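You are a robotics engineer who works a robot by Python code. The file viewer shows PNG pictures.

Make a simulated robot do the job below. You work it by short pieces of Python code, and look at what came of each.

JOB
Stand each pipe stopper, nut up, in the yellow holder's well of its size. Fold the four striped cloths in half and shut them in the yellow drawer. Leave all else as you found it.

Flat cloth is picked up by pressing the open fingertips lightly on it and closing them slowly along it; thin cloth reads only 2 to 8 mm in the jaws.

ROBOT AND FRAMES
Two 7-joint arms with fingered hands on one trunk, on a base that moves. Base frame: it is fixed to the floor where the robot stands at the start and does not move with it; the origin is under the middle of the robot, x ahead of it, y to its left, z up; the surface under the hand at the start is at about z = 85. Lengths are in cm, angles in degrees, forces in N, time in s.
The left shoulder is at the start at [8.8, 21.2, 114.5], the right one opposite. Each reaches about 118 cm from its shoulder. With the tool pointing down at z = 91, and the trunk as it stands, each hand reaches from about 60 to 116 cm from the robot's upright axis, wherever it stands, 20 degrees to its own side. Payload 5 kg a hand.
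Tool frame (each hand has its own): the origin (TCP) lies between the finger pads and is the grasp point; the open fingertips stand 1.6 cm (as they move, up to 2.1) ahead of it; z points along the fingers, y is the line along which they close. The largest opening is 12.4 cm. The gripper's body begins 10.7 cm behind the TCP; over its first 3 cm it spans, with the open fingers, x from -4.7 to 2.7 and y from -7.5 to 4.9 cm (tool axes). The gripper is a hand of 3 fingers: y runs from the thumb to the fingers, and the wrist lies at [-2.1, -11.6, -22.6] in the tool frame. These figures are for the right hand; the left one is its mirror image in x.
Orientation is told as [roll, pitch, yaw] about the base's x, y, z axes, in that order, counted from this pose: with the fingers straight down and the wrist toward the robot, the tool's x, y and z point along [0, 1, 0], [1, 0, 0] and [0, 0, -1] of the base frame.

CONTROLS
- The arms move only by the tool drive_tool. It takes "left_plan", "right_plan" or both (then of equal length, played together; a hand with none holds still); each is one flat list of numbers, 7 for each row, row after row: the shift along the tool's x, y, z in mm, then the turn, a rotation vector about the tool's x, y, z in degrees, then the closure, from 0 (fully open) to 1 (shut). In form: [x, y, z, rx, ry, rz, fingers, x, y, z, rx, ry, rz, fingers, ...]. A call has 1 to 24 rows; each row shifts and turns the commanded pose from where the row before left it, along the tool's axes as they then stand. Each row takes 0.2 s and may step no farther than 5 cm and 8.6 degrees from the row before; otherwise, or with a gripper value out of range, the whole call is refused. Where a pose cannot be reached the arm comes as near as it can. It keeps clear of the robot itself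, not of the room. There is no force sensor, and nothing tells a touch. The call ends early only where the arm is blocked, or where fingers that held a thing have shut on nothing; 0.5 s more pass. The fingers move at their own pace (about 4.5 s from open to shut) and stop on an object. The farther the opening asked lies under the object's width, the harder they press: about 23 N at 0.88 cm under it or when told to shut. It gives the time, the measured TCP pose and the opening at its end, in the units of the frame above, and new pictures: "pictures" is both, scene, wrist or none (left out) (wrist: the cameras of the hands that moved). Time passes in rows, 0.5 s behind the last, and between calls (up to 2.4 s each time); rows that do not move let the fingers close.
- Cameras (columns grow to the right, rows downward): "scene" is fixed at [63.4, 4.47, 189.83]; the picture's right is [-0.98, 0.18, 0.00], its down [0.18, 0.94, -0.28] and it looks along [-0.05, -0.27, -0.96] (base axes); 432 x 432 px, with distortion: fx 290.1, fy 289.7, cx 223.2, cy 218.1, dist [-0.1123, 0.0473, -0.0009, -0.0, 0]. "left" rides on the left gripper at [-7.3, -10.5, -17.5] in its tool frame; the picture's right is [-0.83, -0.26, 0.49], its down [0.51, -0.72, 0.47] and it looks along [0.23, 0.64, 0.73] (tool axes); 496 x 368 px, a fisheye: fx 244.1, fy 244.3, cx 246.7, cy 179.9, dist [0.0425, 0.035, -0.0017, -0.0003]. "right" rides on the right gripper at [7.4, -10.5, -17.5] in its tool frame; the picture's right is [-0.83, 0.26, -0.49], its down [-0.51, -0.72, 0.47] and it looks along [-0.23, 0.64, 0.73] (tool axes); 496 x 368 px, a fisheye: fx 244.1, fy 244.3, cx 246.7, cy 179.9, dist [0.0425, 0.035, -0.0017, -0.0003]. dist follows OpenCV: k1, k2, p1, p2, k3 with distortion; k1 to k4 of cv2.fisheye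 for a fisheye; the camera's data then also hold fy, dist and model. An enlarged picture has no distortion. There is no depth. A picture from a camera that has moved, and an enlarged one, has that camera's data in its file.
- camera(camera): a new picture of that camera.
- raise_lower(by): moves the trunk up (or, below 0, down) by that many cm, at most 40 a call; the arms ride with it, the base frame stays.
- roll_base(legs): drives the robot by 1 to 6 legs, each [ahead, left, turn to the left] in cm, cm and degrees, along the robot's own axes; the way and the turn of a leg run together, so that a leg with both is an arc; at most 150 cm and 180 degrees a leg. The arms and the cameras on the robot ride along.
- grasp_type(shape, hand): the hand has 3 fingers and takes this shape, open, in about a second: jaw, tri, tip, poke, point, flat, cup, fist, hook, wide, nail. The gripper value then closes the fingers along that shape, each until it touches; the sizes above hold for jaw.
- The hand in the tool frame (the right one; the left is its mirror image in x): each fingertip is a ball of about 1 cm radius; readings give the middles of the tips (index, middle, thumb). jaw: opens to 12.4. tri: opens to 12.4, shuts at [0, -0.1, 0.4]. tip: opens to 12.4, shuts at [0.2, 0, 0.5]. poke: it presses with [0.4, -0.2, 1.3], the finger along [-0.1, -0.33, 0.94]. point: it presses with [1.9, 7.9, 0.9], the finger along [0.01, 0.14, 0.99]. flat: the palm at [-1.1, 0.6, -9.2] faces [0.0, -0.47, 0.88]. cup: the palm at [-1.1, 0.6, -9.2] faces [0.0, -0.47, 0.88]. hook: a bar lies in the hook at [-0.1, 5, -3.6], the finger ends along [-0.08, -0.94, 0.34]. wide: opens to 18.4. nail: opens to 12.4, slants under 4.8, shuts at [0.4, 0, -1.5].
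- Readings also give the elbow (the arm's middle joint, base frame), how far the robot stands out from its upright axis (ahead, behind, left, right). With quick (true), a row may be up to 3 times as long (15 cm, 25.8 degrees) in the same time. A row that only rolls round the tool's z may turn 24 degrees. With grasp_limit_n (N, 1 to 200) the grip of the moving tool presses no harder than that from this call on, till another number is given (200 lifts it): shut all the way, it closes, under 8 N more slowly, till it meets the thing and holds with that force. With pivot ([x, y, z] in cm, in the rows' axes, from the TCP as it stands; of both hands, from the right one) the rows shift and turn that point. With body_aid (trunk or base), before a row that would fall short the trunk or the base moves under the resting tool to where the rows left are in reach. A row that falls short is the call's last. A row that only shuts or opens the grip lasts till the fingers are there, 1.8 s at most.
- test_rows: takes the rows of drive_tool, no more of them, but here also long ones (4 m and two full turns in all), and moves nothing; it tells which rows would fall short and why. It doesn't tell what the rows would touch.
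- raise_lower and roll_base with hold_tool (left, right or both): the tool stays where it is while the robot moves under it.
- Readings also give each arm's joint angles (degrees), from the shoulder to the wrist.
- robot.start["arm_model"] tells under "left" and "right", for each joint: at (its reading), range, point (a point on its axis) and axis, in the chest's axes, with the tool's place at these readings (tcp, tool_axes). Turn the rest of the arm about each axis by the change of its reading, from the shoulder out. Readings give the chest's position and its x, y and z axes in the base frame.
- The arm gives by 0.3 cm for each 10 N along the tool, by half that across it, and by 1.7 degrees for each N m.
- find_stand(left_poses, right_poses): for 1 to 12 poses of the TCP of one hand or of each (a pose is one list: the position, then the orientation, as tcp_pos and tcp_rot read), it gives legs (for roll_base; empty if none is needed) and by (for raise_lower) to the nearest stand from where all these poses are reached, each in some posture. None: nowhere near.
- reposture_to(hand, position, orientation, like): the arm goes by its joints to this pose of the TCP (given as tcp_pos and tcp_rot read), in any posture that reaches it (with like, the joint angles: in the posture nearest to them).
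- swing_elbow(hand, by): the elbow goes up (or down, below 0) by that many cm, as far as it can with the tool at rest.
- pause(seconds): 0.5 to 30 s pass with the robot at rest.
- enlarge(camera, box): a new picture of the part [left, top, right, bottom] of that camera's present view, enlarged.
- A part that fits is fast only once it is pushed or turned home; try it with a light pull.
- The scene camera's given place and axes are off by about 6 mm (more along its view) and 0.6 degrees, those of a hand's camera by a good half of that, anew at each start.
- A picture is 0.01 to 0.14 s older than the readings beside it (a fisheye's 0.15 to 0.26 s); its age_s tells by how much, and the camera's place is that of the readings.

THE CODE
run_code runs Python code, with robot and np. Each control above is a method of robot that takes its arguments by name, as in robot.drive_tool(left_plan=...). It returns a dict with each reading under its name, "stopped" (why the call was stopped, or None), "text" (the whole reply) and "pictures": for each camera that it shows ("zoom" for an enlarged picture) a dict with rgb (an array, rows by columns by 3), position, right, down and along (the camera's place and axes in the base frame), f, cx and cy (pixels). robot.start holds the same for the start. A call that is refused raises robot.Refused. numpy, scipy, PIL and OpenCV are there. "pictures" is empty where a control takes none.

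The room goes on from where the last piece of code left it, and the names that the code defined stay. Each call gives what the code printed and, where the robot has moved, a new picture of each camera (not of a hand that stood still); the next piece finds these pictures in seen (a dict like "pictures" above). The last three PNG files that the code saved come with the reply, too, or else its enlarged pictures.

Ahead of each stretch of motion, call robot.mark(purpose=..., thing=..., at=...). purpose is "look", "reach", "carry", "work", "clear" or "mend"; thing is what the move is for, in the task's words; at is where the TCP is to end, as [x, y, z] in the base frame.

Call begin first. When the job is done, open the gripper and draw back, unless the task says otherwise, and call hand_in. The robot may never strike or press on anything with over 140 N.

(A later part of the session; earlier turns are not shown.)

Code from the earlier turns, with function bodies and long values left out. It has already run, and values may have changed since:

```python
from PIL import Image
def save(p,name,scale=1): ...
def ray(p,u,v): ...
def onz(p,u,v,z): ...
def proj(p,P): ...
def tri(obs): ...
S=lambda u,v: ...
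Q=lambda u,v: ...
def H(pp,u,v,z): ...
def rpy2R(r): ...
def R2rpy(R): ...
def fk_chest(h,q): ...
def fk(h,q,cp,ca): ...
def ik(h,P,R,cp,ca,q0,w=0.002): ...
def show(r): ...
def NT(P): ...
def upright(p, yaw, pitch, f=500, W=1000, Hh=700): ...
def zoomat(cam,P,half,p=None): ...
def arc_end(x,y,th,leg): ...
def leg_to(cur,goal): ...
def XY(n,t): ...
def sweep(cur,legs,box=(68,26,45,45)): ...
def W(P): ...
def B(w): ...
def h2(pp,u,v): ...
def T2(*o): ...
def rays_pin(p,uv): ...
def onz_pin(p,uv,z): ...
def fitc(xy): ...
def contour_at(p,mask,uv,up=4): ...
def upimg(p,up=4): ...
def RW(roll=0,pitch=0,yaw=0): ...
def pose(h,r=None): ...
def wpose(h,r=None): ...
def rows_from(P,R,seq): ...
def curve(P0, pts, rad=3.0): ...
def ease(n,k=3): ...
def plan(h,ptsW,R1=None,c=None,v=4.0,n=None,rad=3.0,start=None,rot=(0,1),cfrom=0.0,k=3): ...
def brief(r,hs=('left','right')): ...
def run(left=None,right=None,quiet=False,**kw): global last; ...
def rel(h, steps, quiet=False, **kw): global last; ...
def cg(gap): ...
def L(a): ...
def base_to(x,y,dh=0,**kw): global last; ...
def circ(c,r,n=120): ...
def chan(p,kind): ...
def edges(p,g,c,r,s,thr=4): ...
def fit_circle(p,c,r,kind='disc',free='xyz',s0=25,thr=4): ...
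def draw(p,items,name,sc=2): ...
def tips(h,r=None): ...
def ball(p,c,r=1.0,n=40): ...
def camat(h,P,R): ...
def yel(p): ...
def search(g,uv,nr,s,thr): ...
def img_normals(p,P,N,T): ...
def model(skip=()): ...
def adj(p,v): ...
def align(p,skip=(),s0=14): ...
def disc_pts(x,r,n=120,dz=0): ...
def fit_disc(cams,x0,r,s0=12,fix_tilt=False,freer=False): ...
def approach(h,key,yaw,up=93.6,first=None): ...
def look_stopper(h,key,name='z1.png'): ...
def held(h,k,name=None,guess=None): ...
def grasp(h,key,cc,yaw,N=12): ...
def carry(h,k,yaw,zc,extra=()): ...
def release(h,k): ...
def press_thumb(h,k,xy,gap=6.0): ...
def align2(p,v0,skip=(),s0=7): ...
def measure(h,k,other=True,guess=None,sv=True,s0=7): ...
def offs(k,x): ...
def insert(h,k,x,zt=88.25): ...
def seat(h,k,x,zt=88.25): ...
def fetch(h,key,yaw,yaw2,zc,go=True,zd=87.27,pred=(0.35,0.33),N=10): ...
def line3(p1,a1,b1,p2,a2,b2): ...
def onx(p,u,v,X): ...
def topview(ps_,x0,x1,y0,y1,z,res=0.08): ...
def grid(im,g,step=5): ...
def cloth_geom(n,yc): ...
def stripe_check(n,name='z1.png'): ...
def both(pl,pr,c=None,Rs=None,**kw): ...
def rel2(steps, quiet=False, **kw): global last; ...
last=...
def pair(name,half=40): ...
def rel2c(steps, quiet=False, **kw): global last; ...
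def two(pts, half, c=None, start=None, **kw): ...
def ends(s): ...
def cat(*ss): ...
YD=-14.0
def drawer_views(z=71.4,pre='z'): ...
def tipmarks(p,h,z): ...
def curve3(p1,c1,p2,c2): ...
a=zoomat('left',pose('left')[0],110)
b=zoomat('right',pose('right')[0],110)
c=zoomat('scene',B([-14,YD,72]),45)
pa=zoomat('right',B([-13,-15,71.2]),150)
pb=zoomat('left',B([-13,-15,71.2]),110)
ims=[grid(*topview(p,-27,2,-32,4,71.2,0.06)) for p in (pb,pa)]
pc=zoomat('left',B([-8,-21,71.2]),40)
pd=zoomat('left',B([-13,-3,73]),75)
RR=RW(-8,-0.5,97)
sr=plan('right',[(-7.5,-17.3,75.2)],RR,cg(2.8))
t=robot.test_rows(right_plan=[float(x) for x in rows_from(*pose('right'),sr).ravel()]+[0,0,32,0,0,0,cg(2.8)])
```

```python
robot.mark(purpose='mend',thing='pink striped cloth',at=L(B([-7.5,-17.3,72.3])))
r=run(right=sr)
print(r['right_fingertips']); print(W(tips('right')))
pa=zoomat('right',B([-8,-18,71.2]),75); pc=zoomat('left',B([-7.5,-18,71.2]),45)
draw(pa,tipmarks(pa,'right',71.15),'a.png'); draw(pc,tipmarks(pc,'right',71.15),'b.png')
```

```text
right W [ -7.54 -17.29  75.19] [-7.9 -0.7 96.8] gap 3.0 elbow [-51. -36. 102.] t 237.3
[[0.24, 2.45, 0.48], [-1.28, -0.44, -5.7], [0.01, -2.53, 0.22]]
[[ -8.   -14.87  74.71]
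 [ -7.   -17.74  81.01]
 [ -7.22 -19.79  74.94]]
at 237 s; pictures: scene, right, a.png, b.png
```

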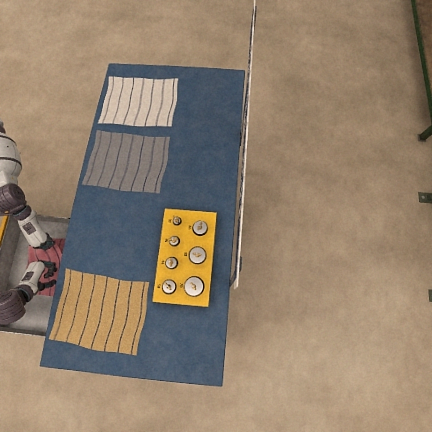

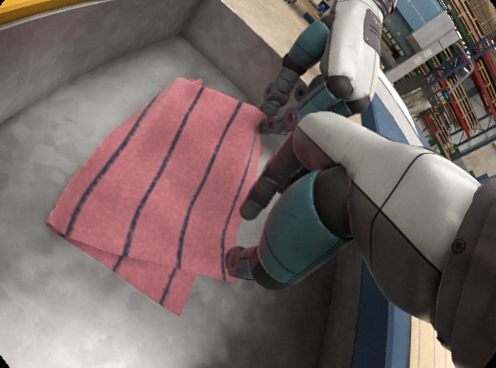

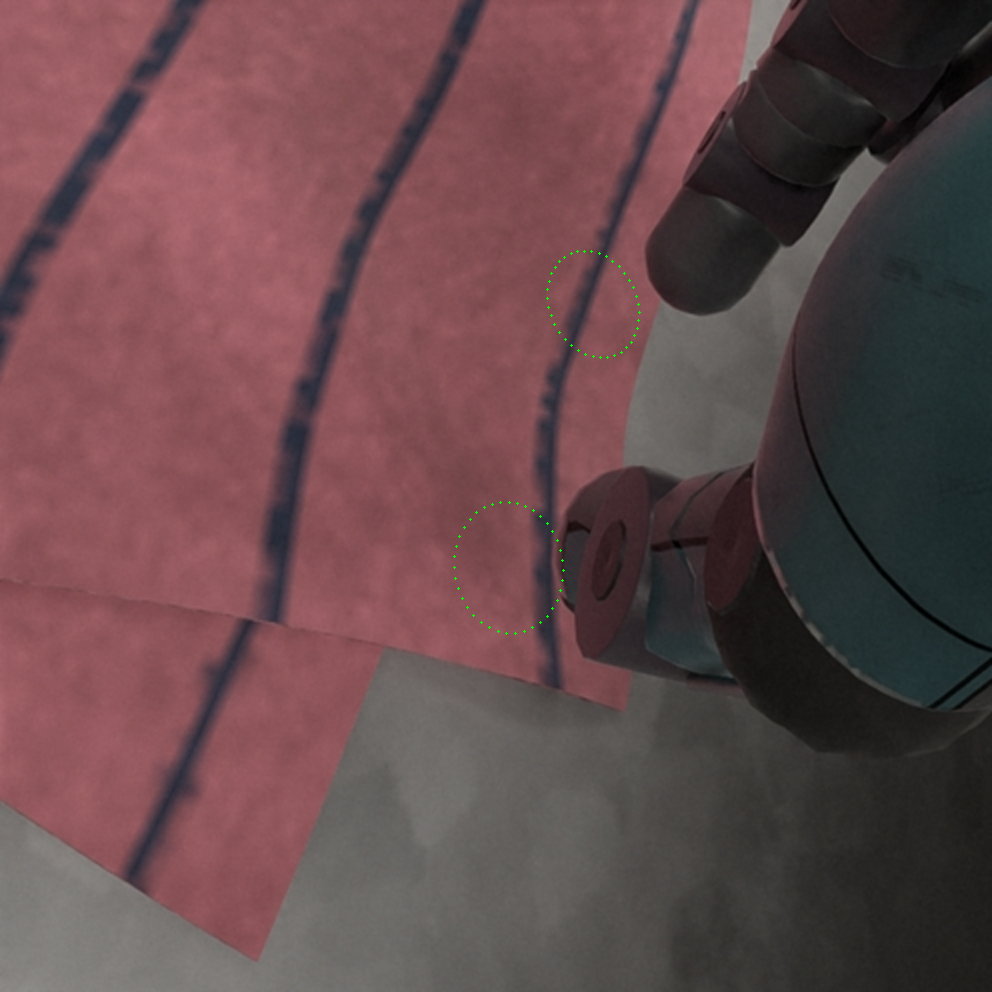

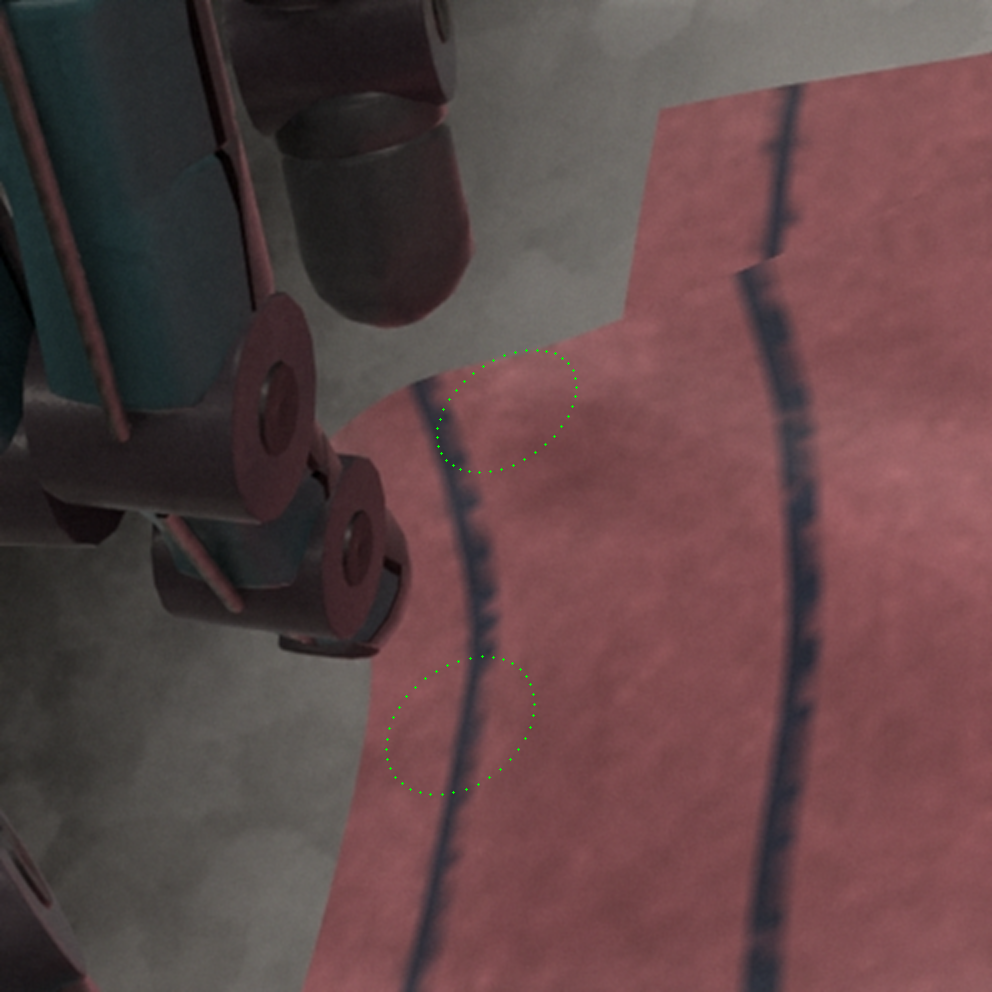

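```python
RR=RW(-8,-0.9,97)
sr=plan('right',[(-7.3,-17.4,73.0),(-7.3,-17.4,72.1)],RR,cg(2.6),n=5,rot=(0,0.5))
r=run(right=sr); print(r['right_fingertips'],W(tips('right')))
r=rel('right',[(0,0,0,cg(g)) for g in (2.2,1.8,1.3)]); print(r['right_fingertips'])
pa=zoomat('right',pose('right')[0],60); pc=zoomat('left',pose('right')[0],45)
Image.fromarray(np.hstack([pa['rgb'],pc['rgb']])).resize((1400,700),Image.LANCZOS).save('a.png')
```

```text
right W [ -7.28 -17.4   72.53] [-7.9 -0.6 97.3] gap 2.74 elbow [-50. -35. 101.] t 238.8
[[0.18, 2.25, 0.48], [-1.31, -0.36, -5.66], [-0.1, -2.25, 0.29]] [[ -7.68 -15.18  72.05]
 [ -6.71 -17.75  78.31]
 [ -6.86 -19.61  72.23]]
right W [ -7.29 -17.36  72.38] [-7.9 -0.8 97.3] gap 1.37 elbow [-50. -35. 101.] t 240.2
[[0.41, 1.03, 0.24], [-1.39, -0.41, -6.95], [0.03, -0.99, 0.07]]
at 240 s; pictures: scene, right, a.png
```

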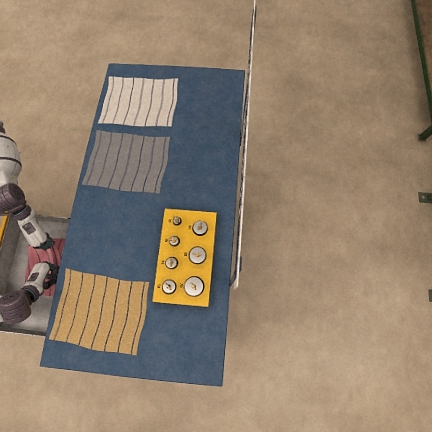

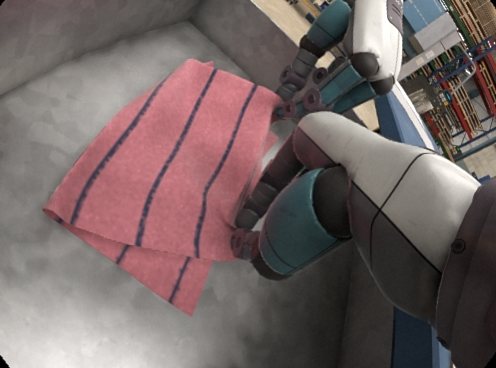

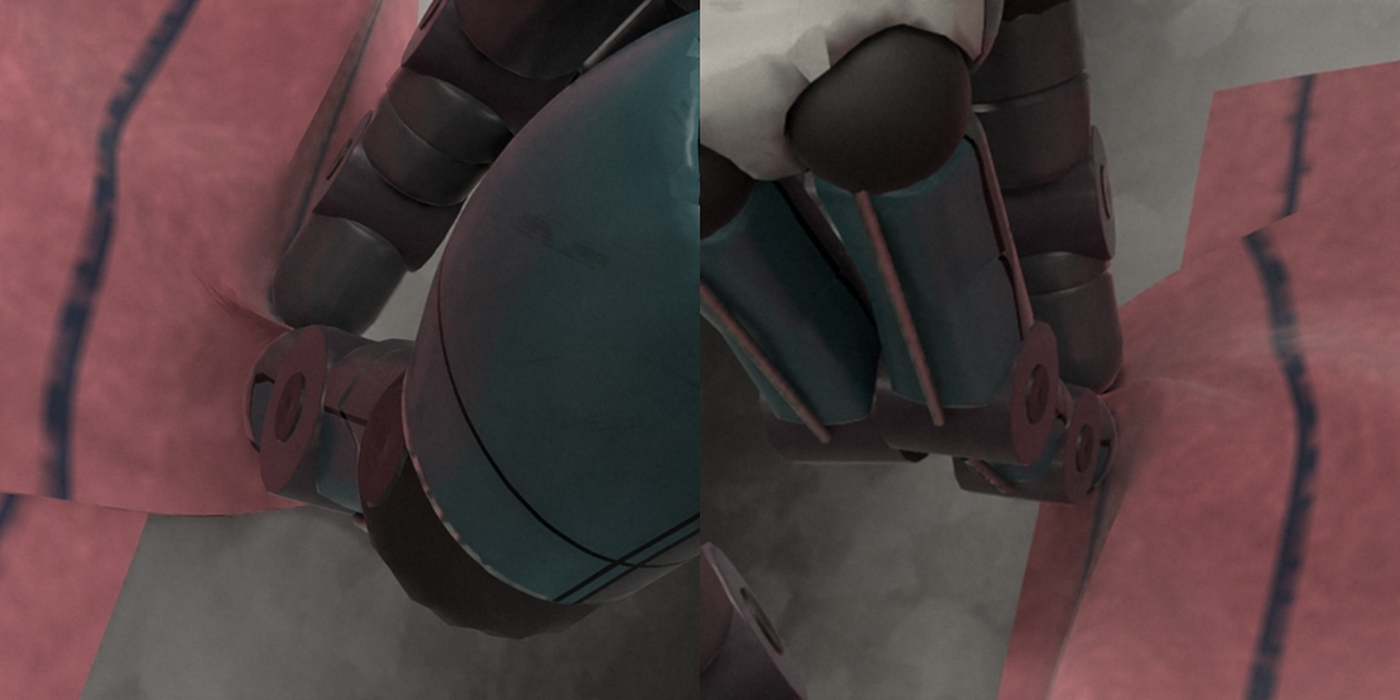

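```python
r=rel('right',[(0,0,0,1.0)]); print(r['right_fingertips'])
r=rel('right',[(0,0,0.5,1.0),(0,0,0.8,1.0),(-0.2,0,1.0,1.0)]); print(r['right_fingertips'])
pa=zoomat('right',pose('right')[0],60); pc=zoomat('left',pose('right')[0],45)
Image.fromarray(np.hstack([pa['rgb'],pc['rgb']])).resize((1400,700),Image.LANCZOS).save('a.png')
```

```text
right W [ -7.31 -17.36  72.4 ] [-7.8 -0.8 97.3] gap 1.12 elbow [-50. -35. 101.] t 240.9
[[0.29, 1.0, 0.29], [-1.17, -0.31, -7.11], [0.04, -0.96, 0.01]]
right W [ -7.46 -17.49  74.39] [-8.  -0.6 97.3] gap 0.62 elbow [-50. -36. 102.] t 242.0
[[0.33, 0.96, 0.32], [-1.17, -0.31, -7.11], [-0.03, -0.77, 0.2]]
at 242 s; pictures: scene, right, a.png
```

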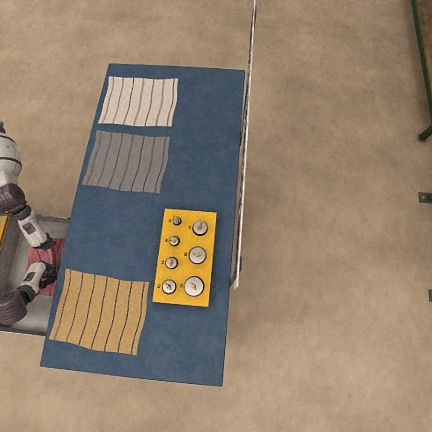

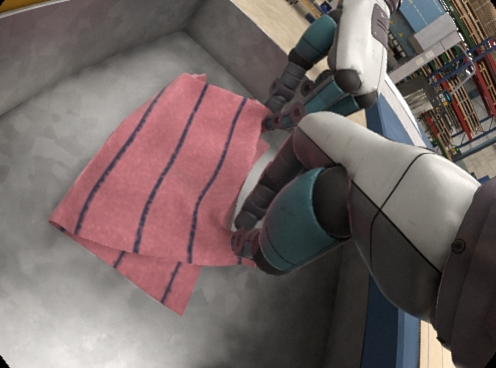

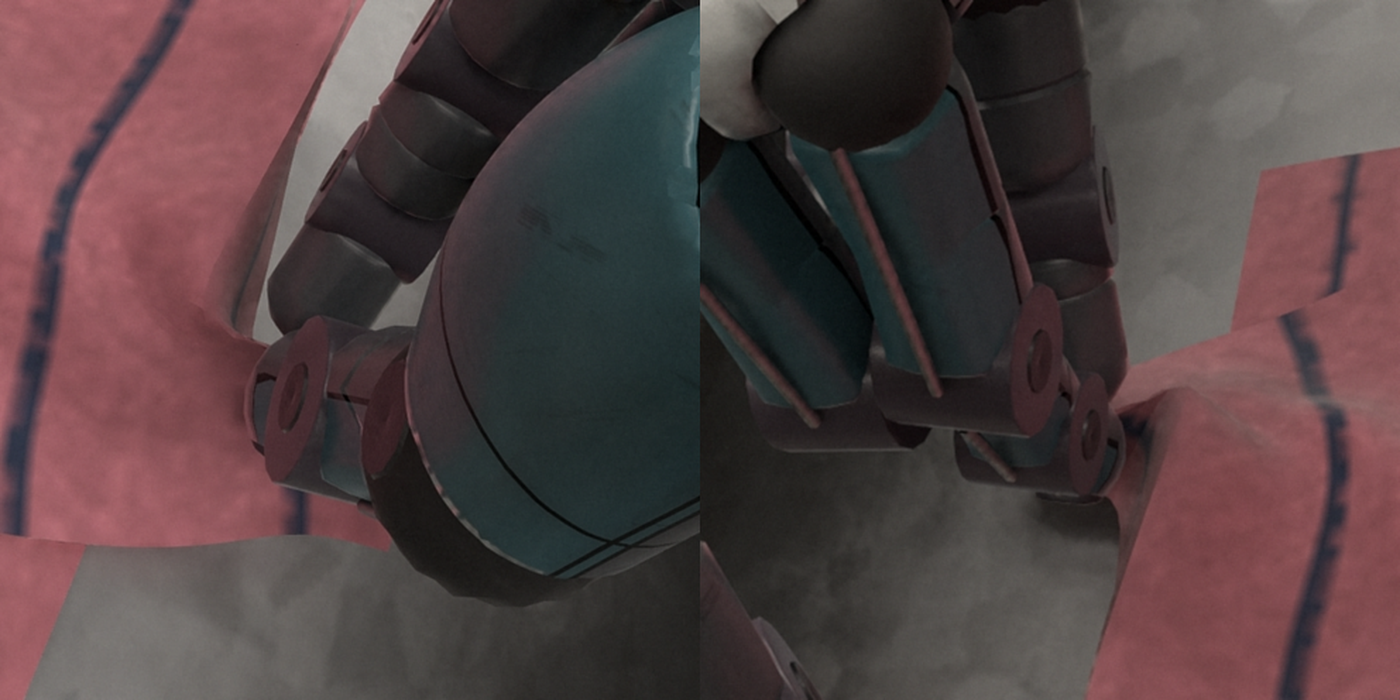

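```python
robot.mark(purpose='mend',thing='pink striped cloth',at=L(B([-9.0,-22.2,73.0])))
sl=plan('left',[(-13.3,-4.2,79.0)],RW(0,0,-60),1.0,n=6); sr=plan('right',[(-11.0,-19.3,78.6)],RW(-8,-0.9,93),1.0,n=6)
r=run(left=sl,right=sr); print(r['left_fingertips'],r['right_fingertips'])
pair('a.png',60)
```

```text
left W [-13.36  -4.18  79.04] [ -0.    0.1 -59.8] gap 0.81 elbow [-39.  45. 105.] t 243.8
right W [-11.05 -19.26  78.57] [-8.2 -1.2 93.2] gap 0.36 elbow [-55. -40. 102.] t 243.8
[[-0.38, 0.87, 0.38], [1.31, -0.31, -7.13], [0.0, -0.96, 0.16]] [[0.35, 0.91, 0.42], [-1.17, -0.31, -7.11], [-0.03, -0.79, 0.24]]
at 244 s; pictures: scene, right, left, a.png
```

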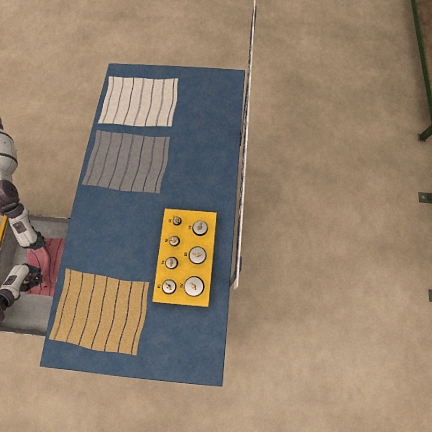

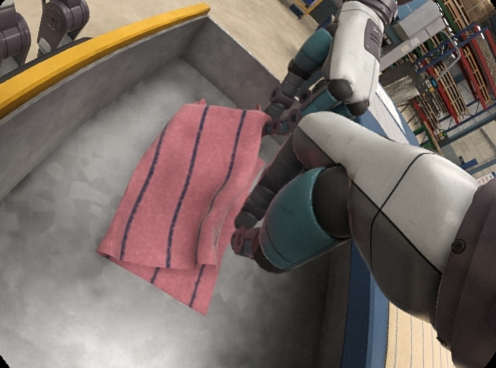

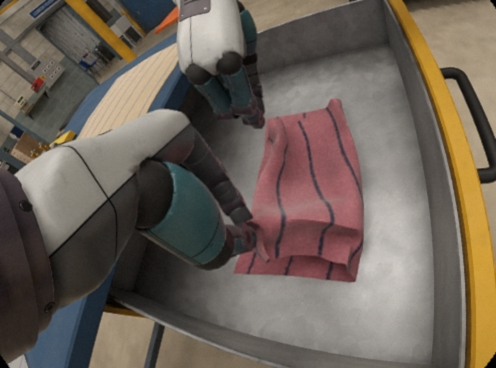

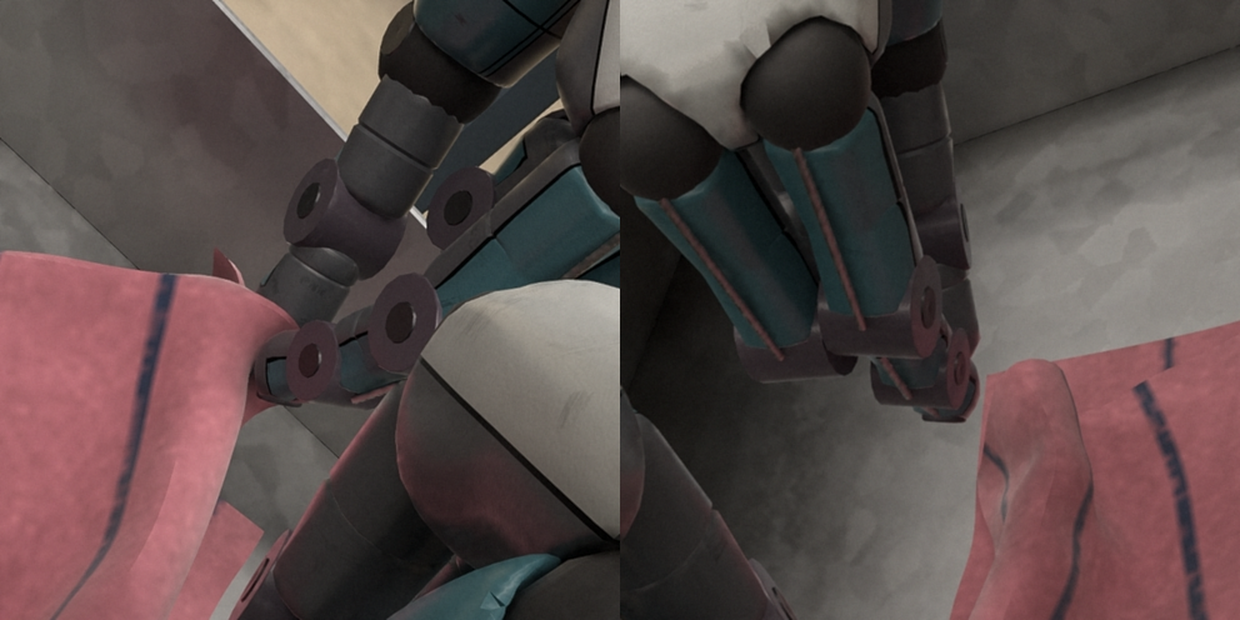

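```python
pa=zoomat('right',B([-11,-19,72]),65); pb=zoomat('left',B([-11,-18,72]),50); pc=zoomat('scene',B([-13,-17,72]),30)
save(pa,'a.png',2); save(pb,'b.png',2); save(pc,'c.png',2)
print(W(pa['position']),W(pb['position']))
```

```text
[-20.1  -30.7   94.58] [-24.9    1.15  96.54]
at 244 s; pictures: a.png, b.png, c.png
```

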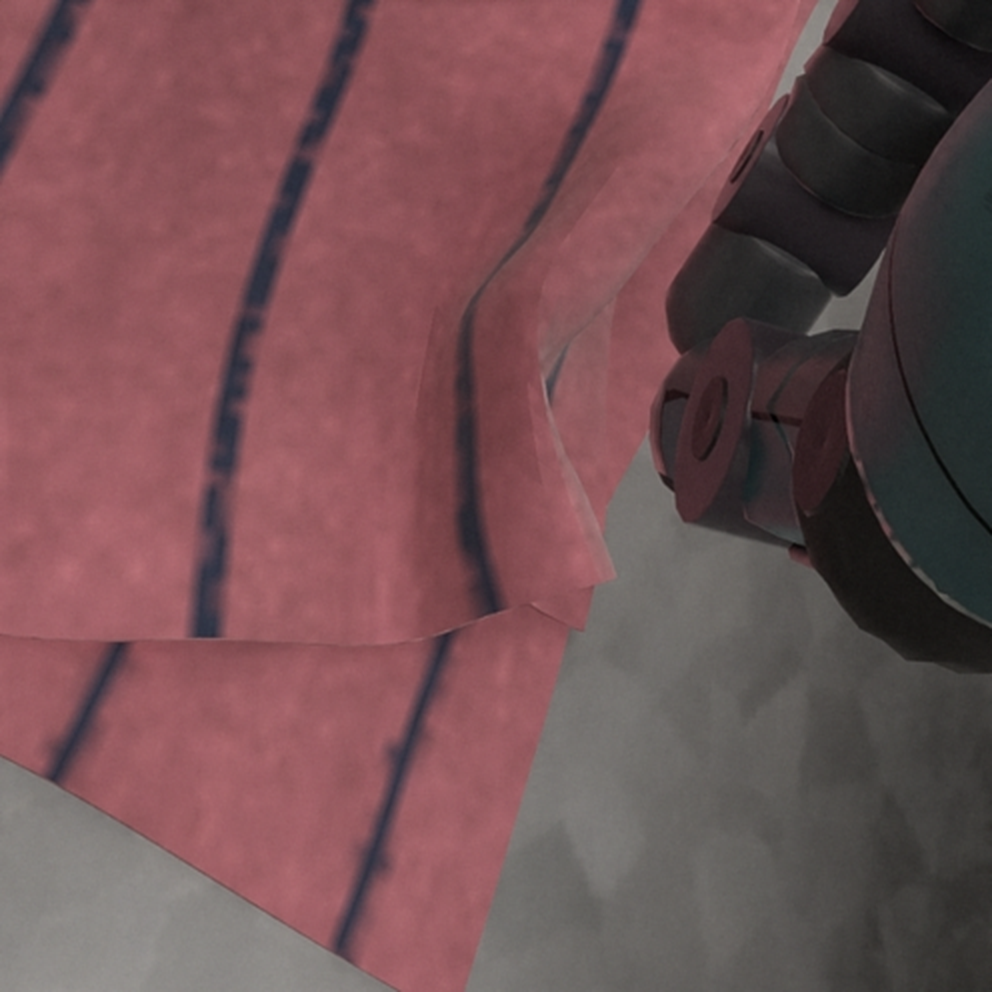

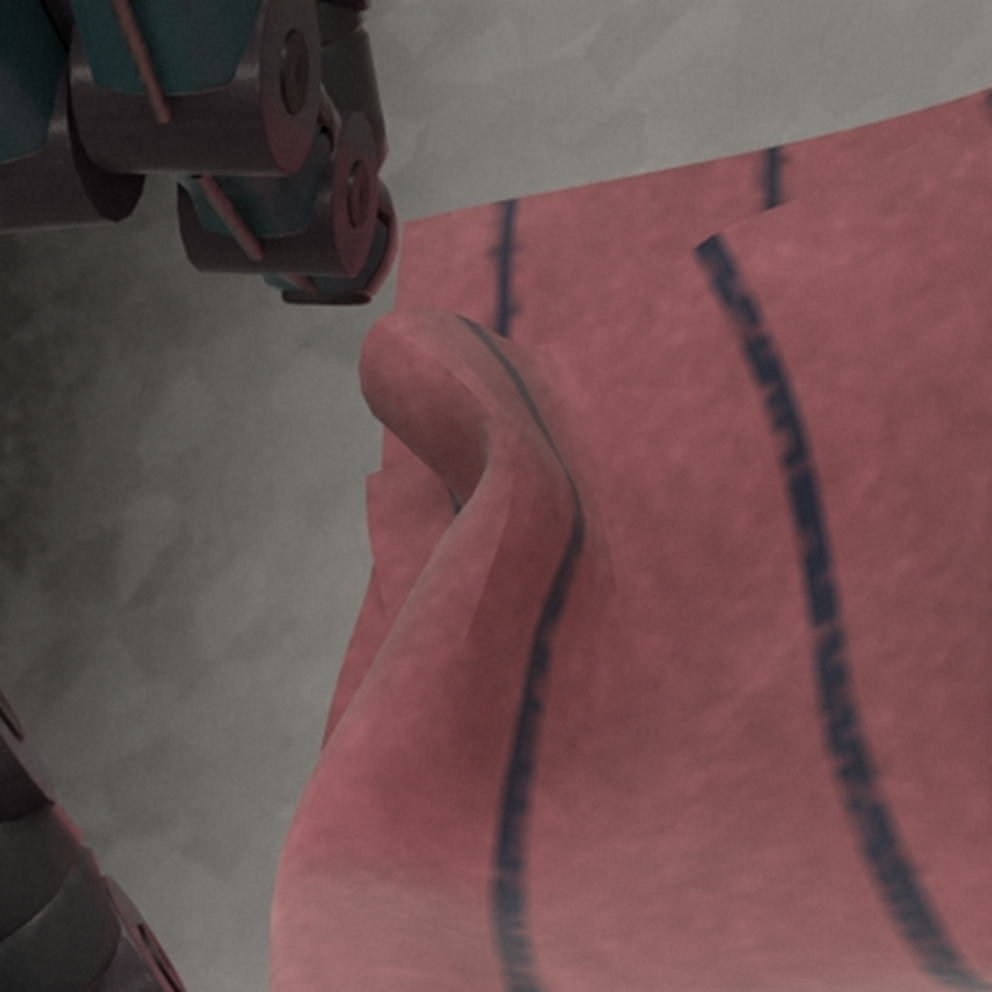

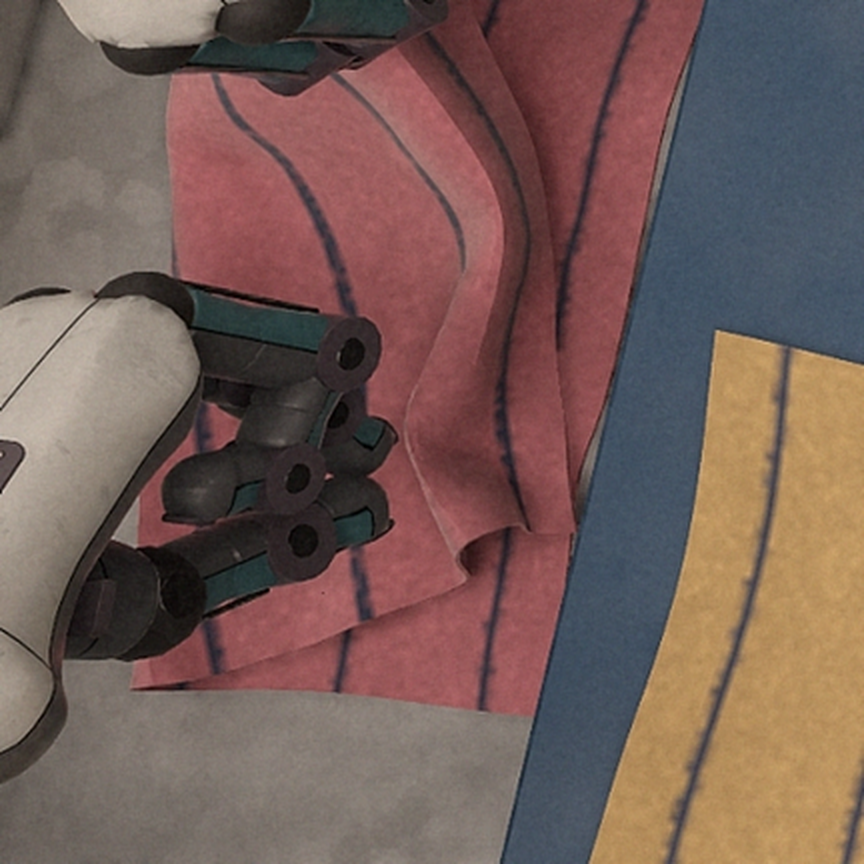

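```python
print('apex',T2((pa,612,577),(pb,372,328)),T2((pa,612,577),(pb,372,328),(pc,458,553)))
print('kink',T2((pa,541,365),(pb,490,440)),T2((pa,541,365),(pb,490,440),(pc,408,425)))
print('s2 end',T2((pa,490,612),(pb,465,320)))
print('s3 end',T2((pa,206,637),(pb,706,243)),T2((pa,206,637),(pb,706,243),(pc,366,618)))
print('corner',T2((pa,585,630),(pb,366,475)))
print('bot s1 end',T2((pa,341,952),(pb,509,201)),T2((pa,341,952),(pb,509,201),(pc,484,710)))
print('bot corner',W(H(pb,404,224,70.9)))
```

```text
apex (array([ -9.48, -20.69,  73.41]), array([0.01, 0.01])) (array([ -9.84, -20.73,  73.86]), array([0.22, 0.39, 0.38]))
kink (array([-11.75, -18.33,  73.17]), array([0.06, 0.06])) (array([-12.21, -17.85,  73.81]), array([0.8 , 0.16, 0.8 ]))
s2 end (array([-10.44, -21.58,  72.19]), array([0.08, 0.08]))
s3 end (array([-13.65, -23.46,  70.81]), array([0.09, 0.09])) (array([-13.9 , -23.23,  71.25]), array([0.37, 0.23, 0.35]))
corner (array([ -8.05, -20.3 ,  70.47]), array([0.05, 0.05]))
bot s1 end (array([ -9.65, -25.92,  70.21]), array([0.04, 0.04])) (array([ -9.96, -25.66,  70.69]), array([0.36, 0.2 , 0.31]))
bot corner [ -8.04 -25.26  70.9 ]
at 244 s; pictures: none, as the robot has not moved
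```

```python
robot.mark(purpose='mend',thing='pink striped cloth',at=L(B([-10.2,-19.6,73.0])))
RR=RW(0,-0.6,35)
sr=plan('right',[(-10.2,-19.5,77.5),(-10.2,-19.5,76.3)],RR,cg(3.8),n=10)
r=run(right=sr); print(W(tips('right')))
pa=zoomat('right',B([-10.5,-19.5,73]),65); pb=zoomat('left',B([-10.5,-19.5,73.5]),45)
draw(pa,tipmarks(pa,'right',72.5),'a.png'); draw(pb,tipmarks(pb,'right',72.5),'b.png')
```

```text
right W [-10.15 -19.48  76.31] [-0.2 -0.6 34.6] gap 3.53 elbow [-62. -38.  98.] t 246.7
[[ -7.89 -17.89  75.85]
 [ -9.85 -20.79  81.85]
 [-12.64 -21.15  75.9 ]]
at 247 s; pictures: scene, right, a.png, b.png
```

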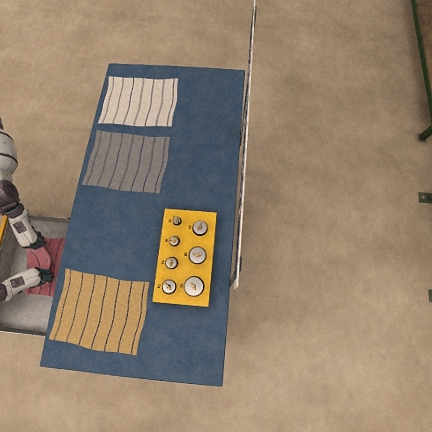

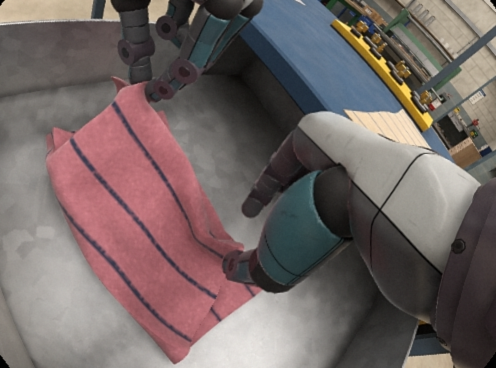

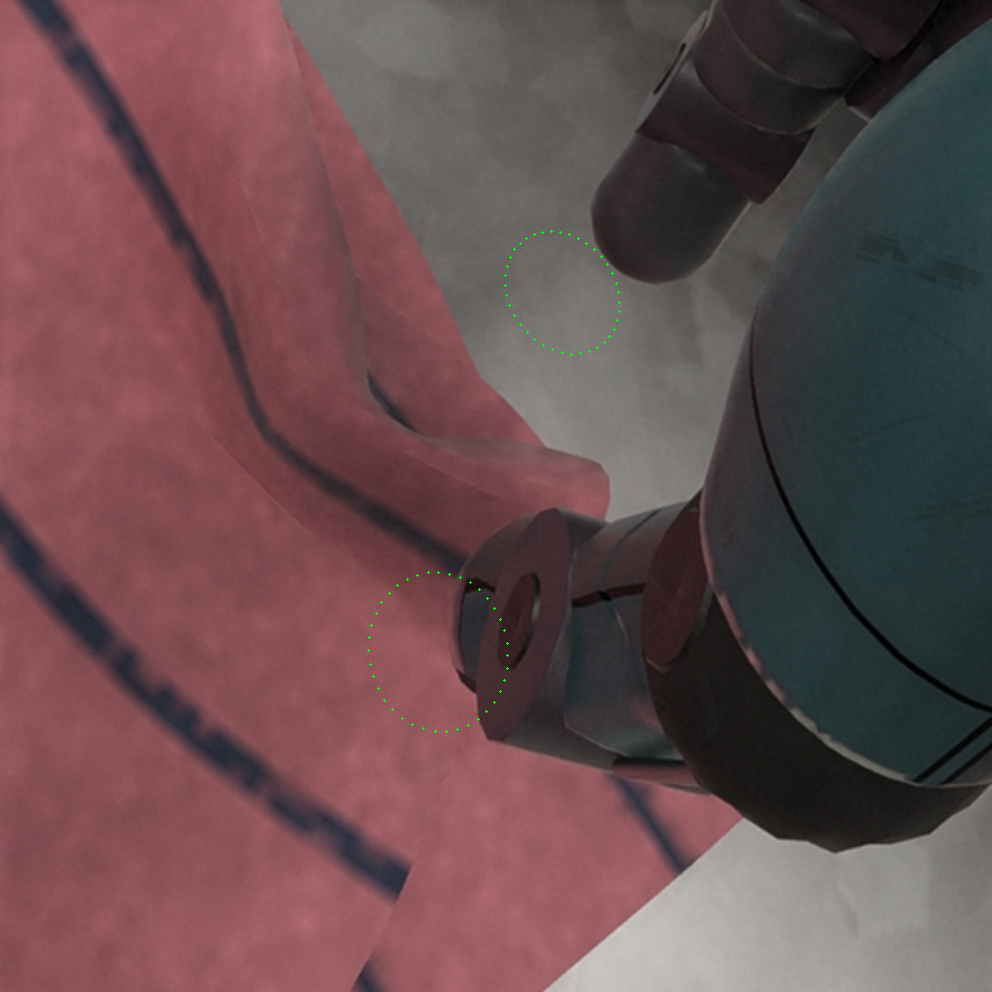

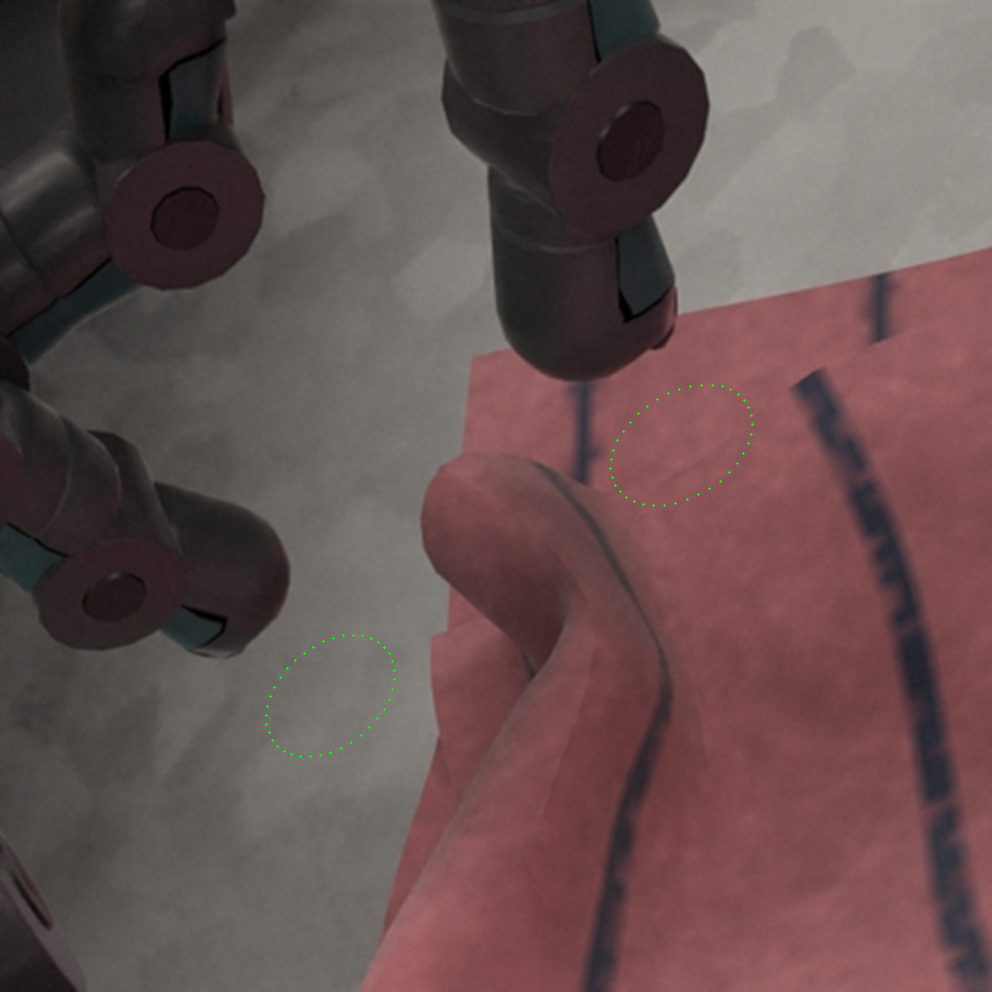

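```python
sr=plan('right',[(-10.45,-19.6,73.0)],RR,cg(3.8),n=4)
sr+=[(sr[-1][0],sr[-1][1],c_) for c_ in (cg(2.8),cg(2.0),cg(1.3),1.0)]
r=run(right=sr); print(r['right_fingertips'])
pa=zoomat('right',pose('right')[0],60); pc=zoomat('left',pose('right')[0],40)
Image.fromarray(np.hstack([pa['rgb'],pc['rgb']])).resize((1400,700),Image.LANCZOS).save('a.png')
```

```text
right W [-10.46 -19.58  73.  ] [-0.1 -0.2 35.2] gap 1.06 elbow [-62. -38.  97.] t 250.5
[[0.61, 0.85, 0.43], [-1.29, -0.4, -6.64], [0.14, -1.1, 0.23]]
at 251 s; pictures: scene, right, a.png
```

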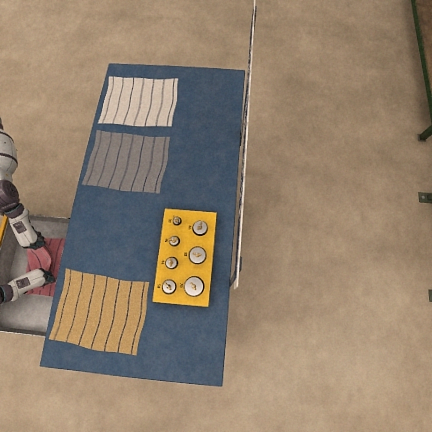

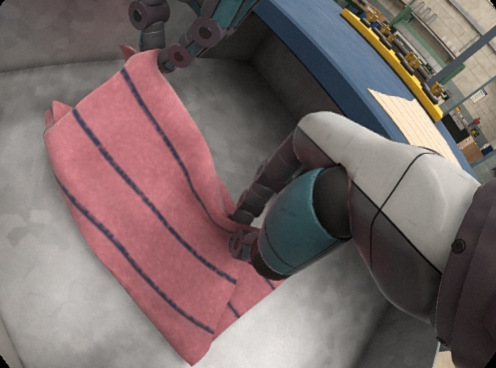

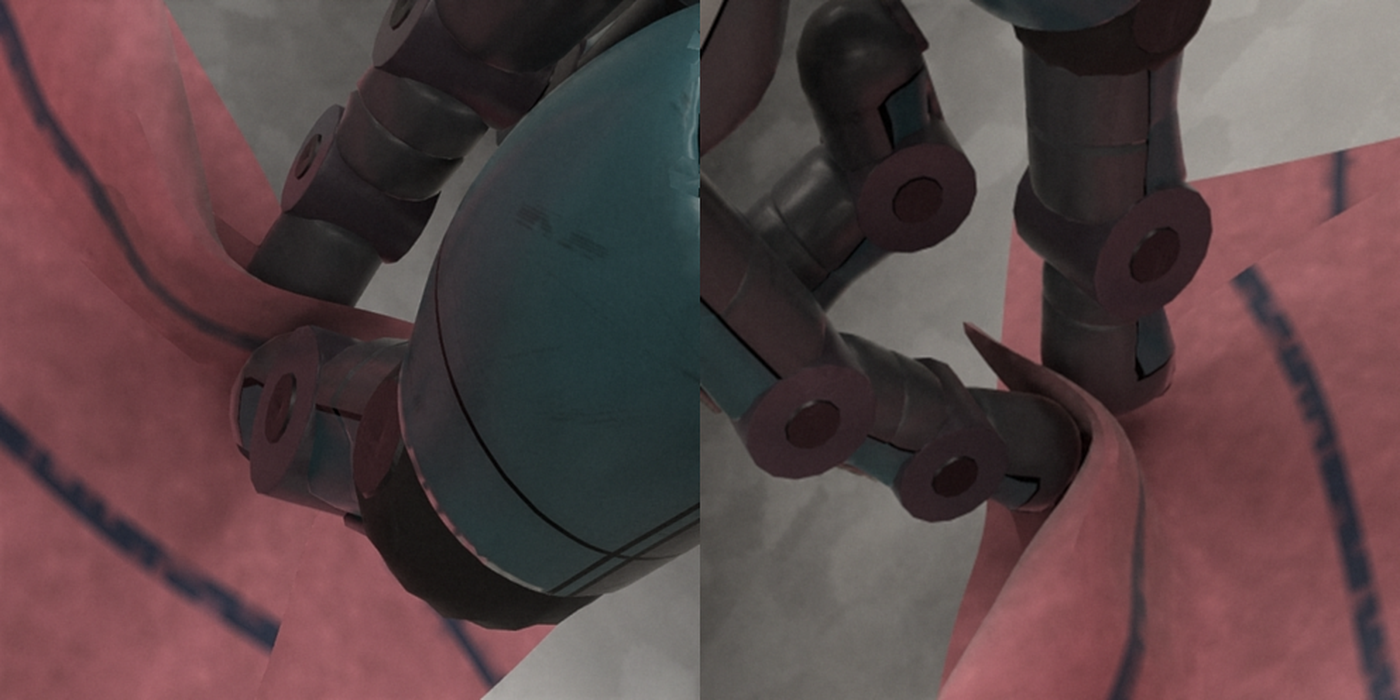

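```python
robot.mark(purpose='mend',thing='pink striped cloth',at=L(B([-21.5,-23.4,82.0])))
RL=RW(0,0,-75); RR=RW(0,-0.6,8)
sl,sr=both([(-16.5,-5.0,82.0),(-21.5,-5.8,83.6)],[(-13.5,-21.0,78.5),(-21.5,-23.3,81.8)],1.0,{'left':RL,'right':RR},v=2.2,rad=5)
print(len(sl))
r=run(left=sl,right=sr); print(r['left_fingertips'],r['right_fingertips'])
c=zoomat('scene',B([-16,YD,74]),45); save(c,'c.png',2)
pair('a.png',80)
```

```text
9
left W [-21.52  -5.77  83.56] [ -0.   -0.2 -74.9] gap 0.81 elbow [-38.  47. 107.] t 252.8
right W [-21.52 -23.32  81.77] [ 0.5 -0.6  8.1] gap 0.11 elbow [-75. -39.  97.] t 252.8
[[-0.38, 0.87, 0.38], [1.31, -0.31, -7.13], [0.0, -0.96, 0.16]] [[0.64, 0.27, 0.3], [-1.3, -0.27, -7.09], [-1.07, -0.29, -0.12]]
at 253 s; pictures: scene, right, left, c.png, a.png
```

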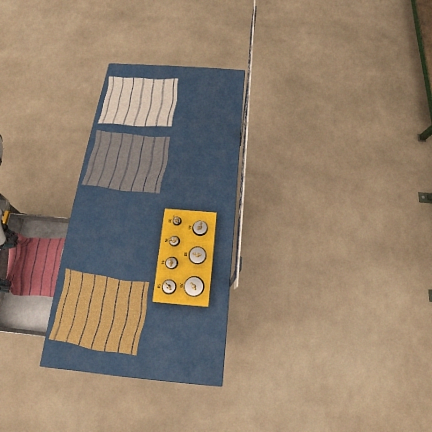

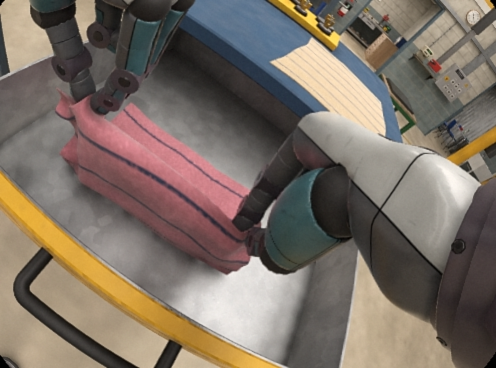

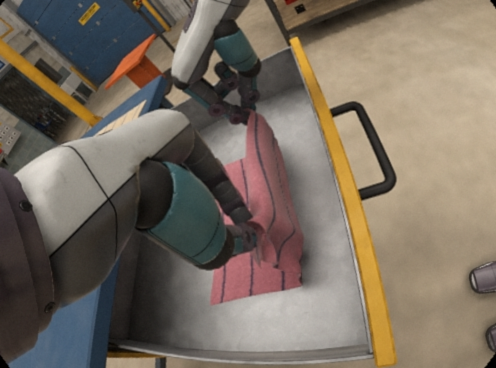

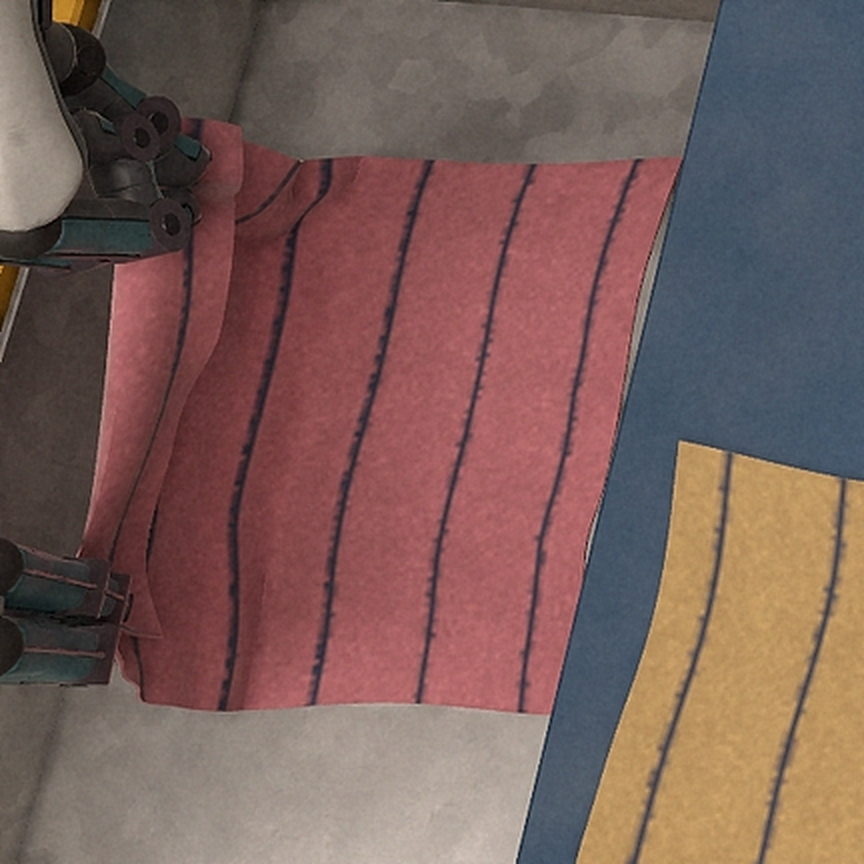

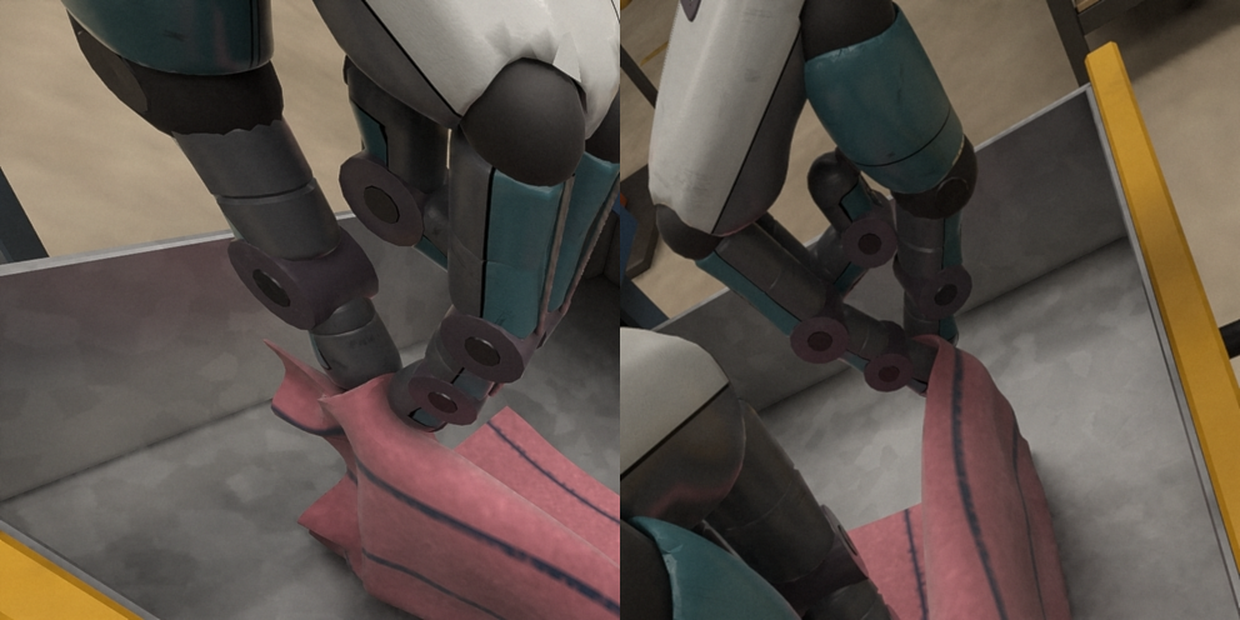

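```python
robot.mark(purpose='mend',thing='pink striped cloth',at=L(B([-13.8,-23.9,74.4])))
RL=RW(0,0,-80); RR=RW(0,-0.6,3)
sl,sr=both([(-14.5,-7.0,81.0),(-10.2,-7.6,74.8)],[(-17.0,-23.7,79.5),(-13.6,-23.9,74.6)],1.0,{'left':RL,'right':RR},v=2.2,rad=5)
print(len(sl))
r=run(left=sl,right=sr); print(r['left_fingertips'],r['right_fingertips'])
pa=zoomat('right',B([-14,-14,71.2]),150); pb=zoomat('left',B([-14,-14,71.2]),130)
ims=[grid(*topview(p,-27,2,-32,4,71.2,0.06)) for p in (pb,pa)]
Image.fromarray(np.hstack(ims)).save('b.png')
pair('a.png',60)
a=zoomat('left',pose('left')[0],90); b=zoomat('right',pose('right')[0],90); Image.fromarray(np.hstack([a['rgb'],b['rgb']])).resize((1400,700),Image.LANCZOS).save('c.png')
```

```text
9
left W [-10.13  -7.7   74.76] [ -0.    0.2 -80.2] gap 0.81 elbow [-36.  39. 107.] t 255.3
right W [-13.56 -23.99  74.61] [-0.1 -0.7  2.7] gap 0.11 elbow [-69. -35.  94.] t 255.3
[[-0.38, 0.87, 0.38], [1.31, -0.31, -7.13], [0.0, -0.96, 0.16]] [[0.64, 0.27, 0.3], [-1.3, -0.27, -7.09], [-1.07, -0.29, -0.12]]
at 255 s; pictures: scene, right, left, b.png, a.png, c.png
```

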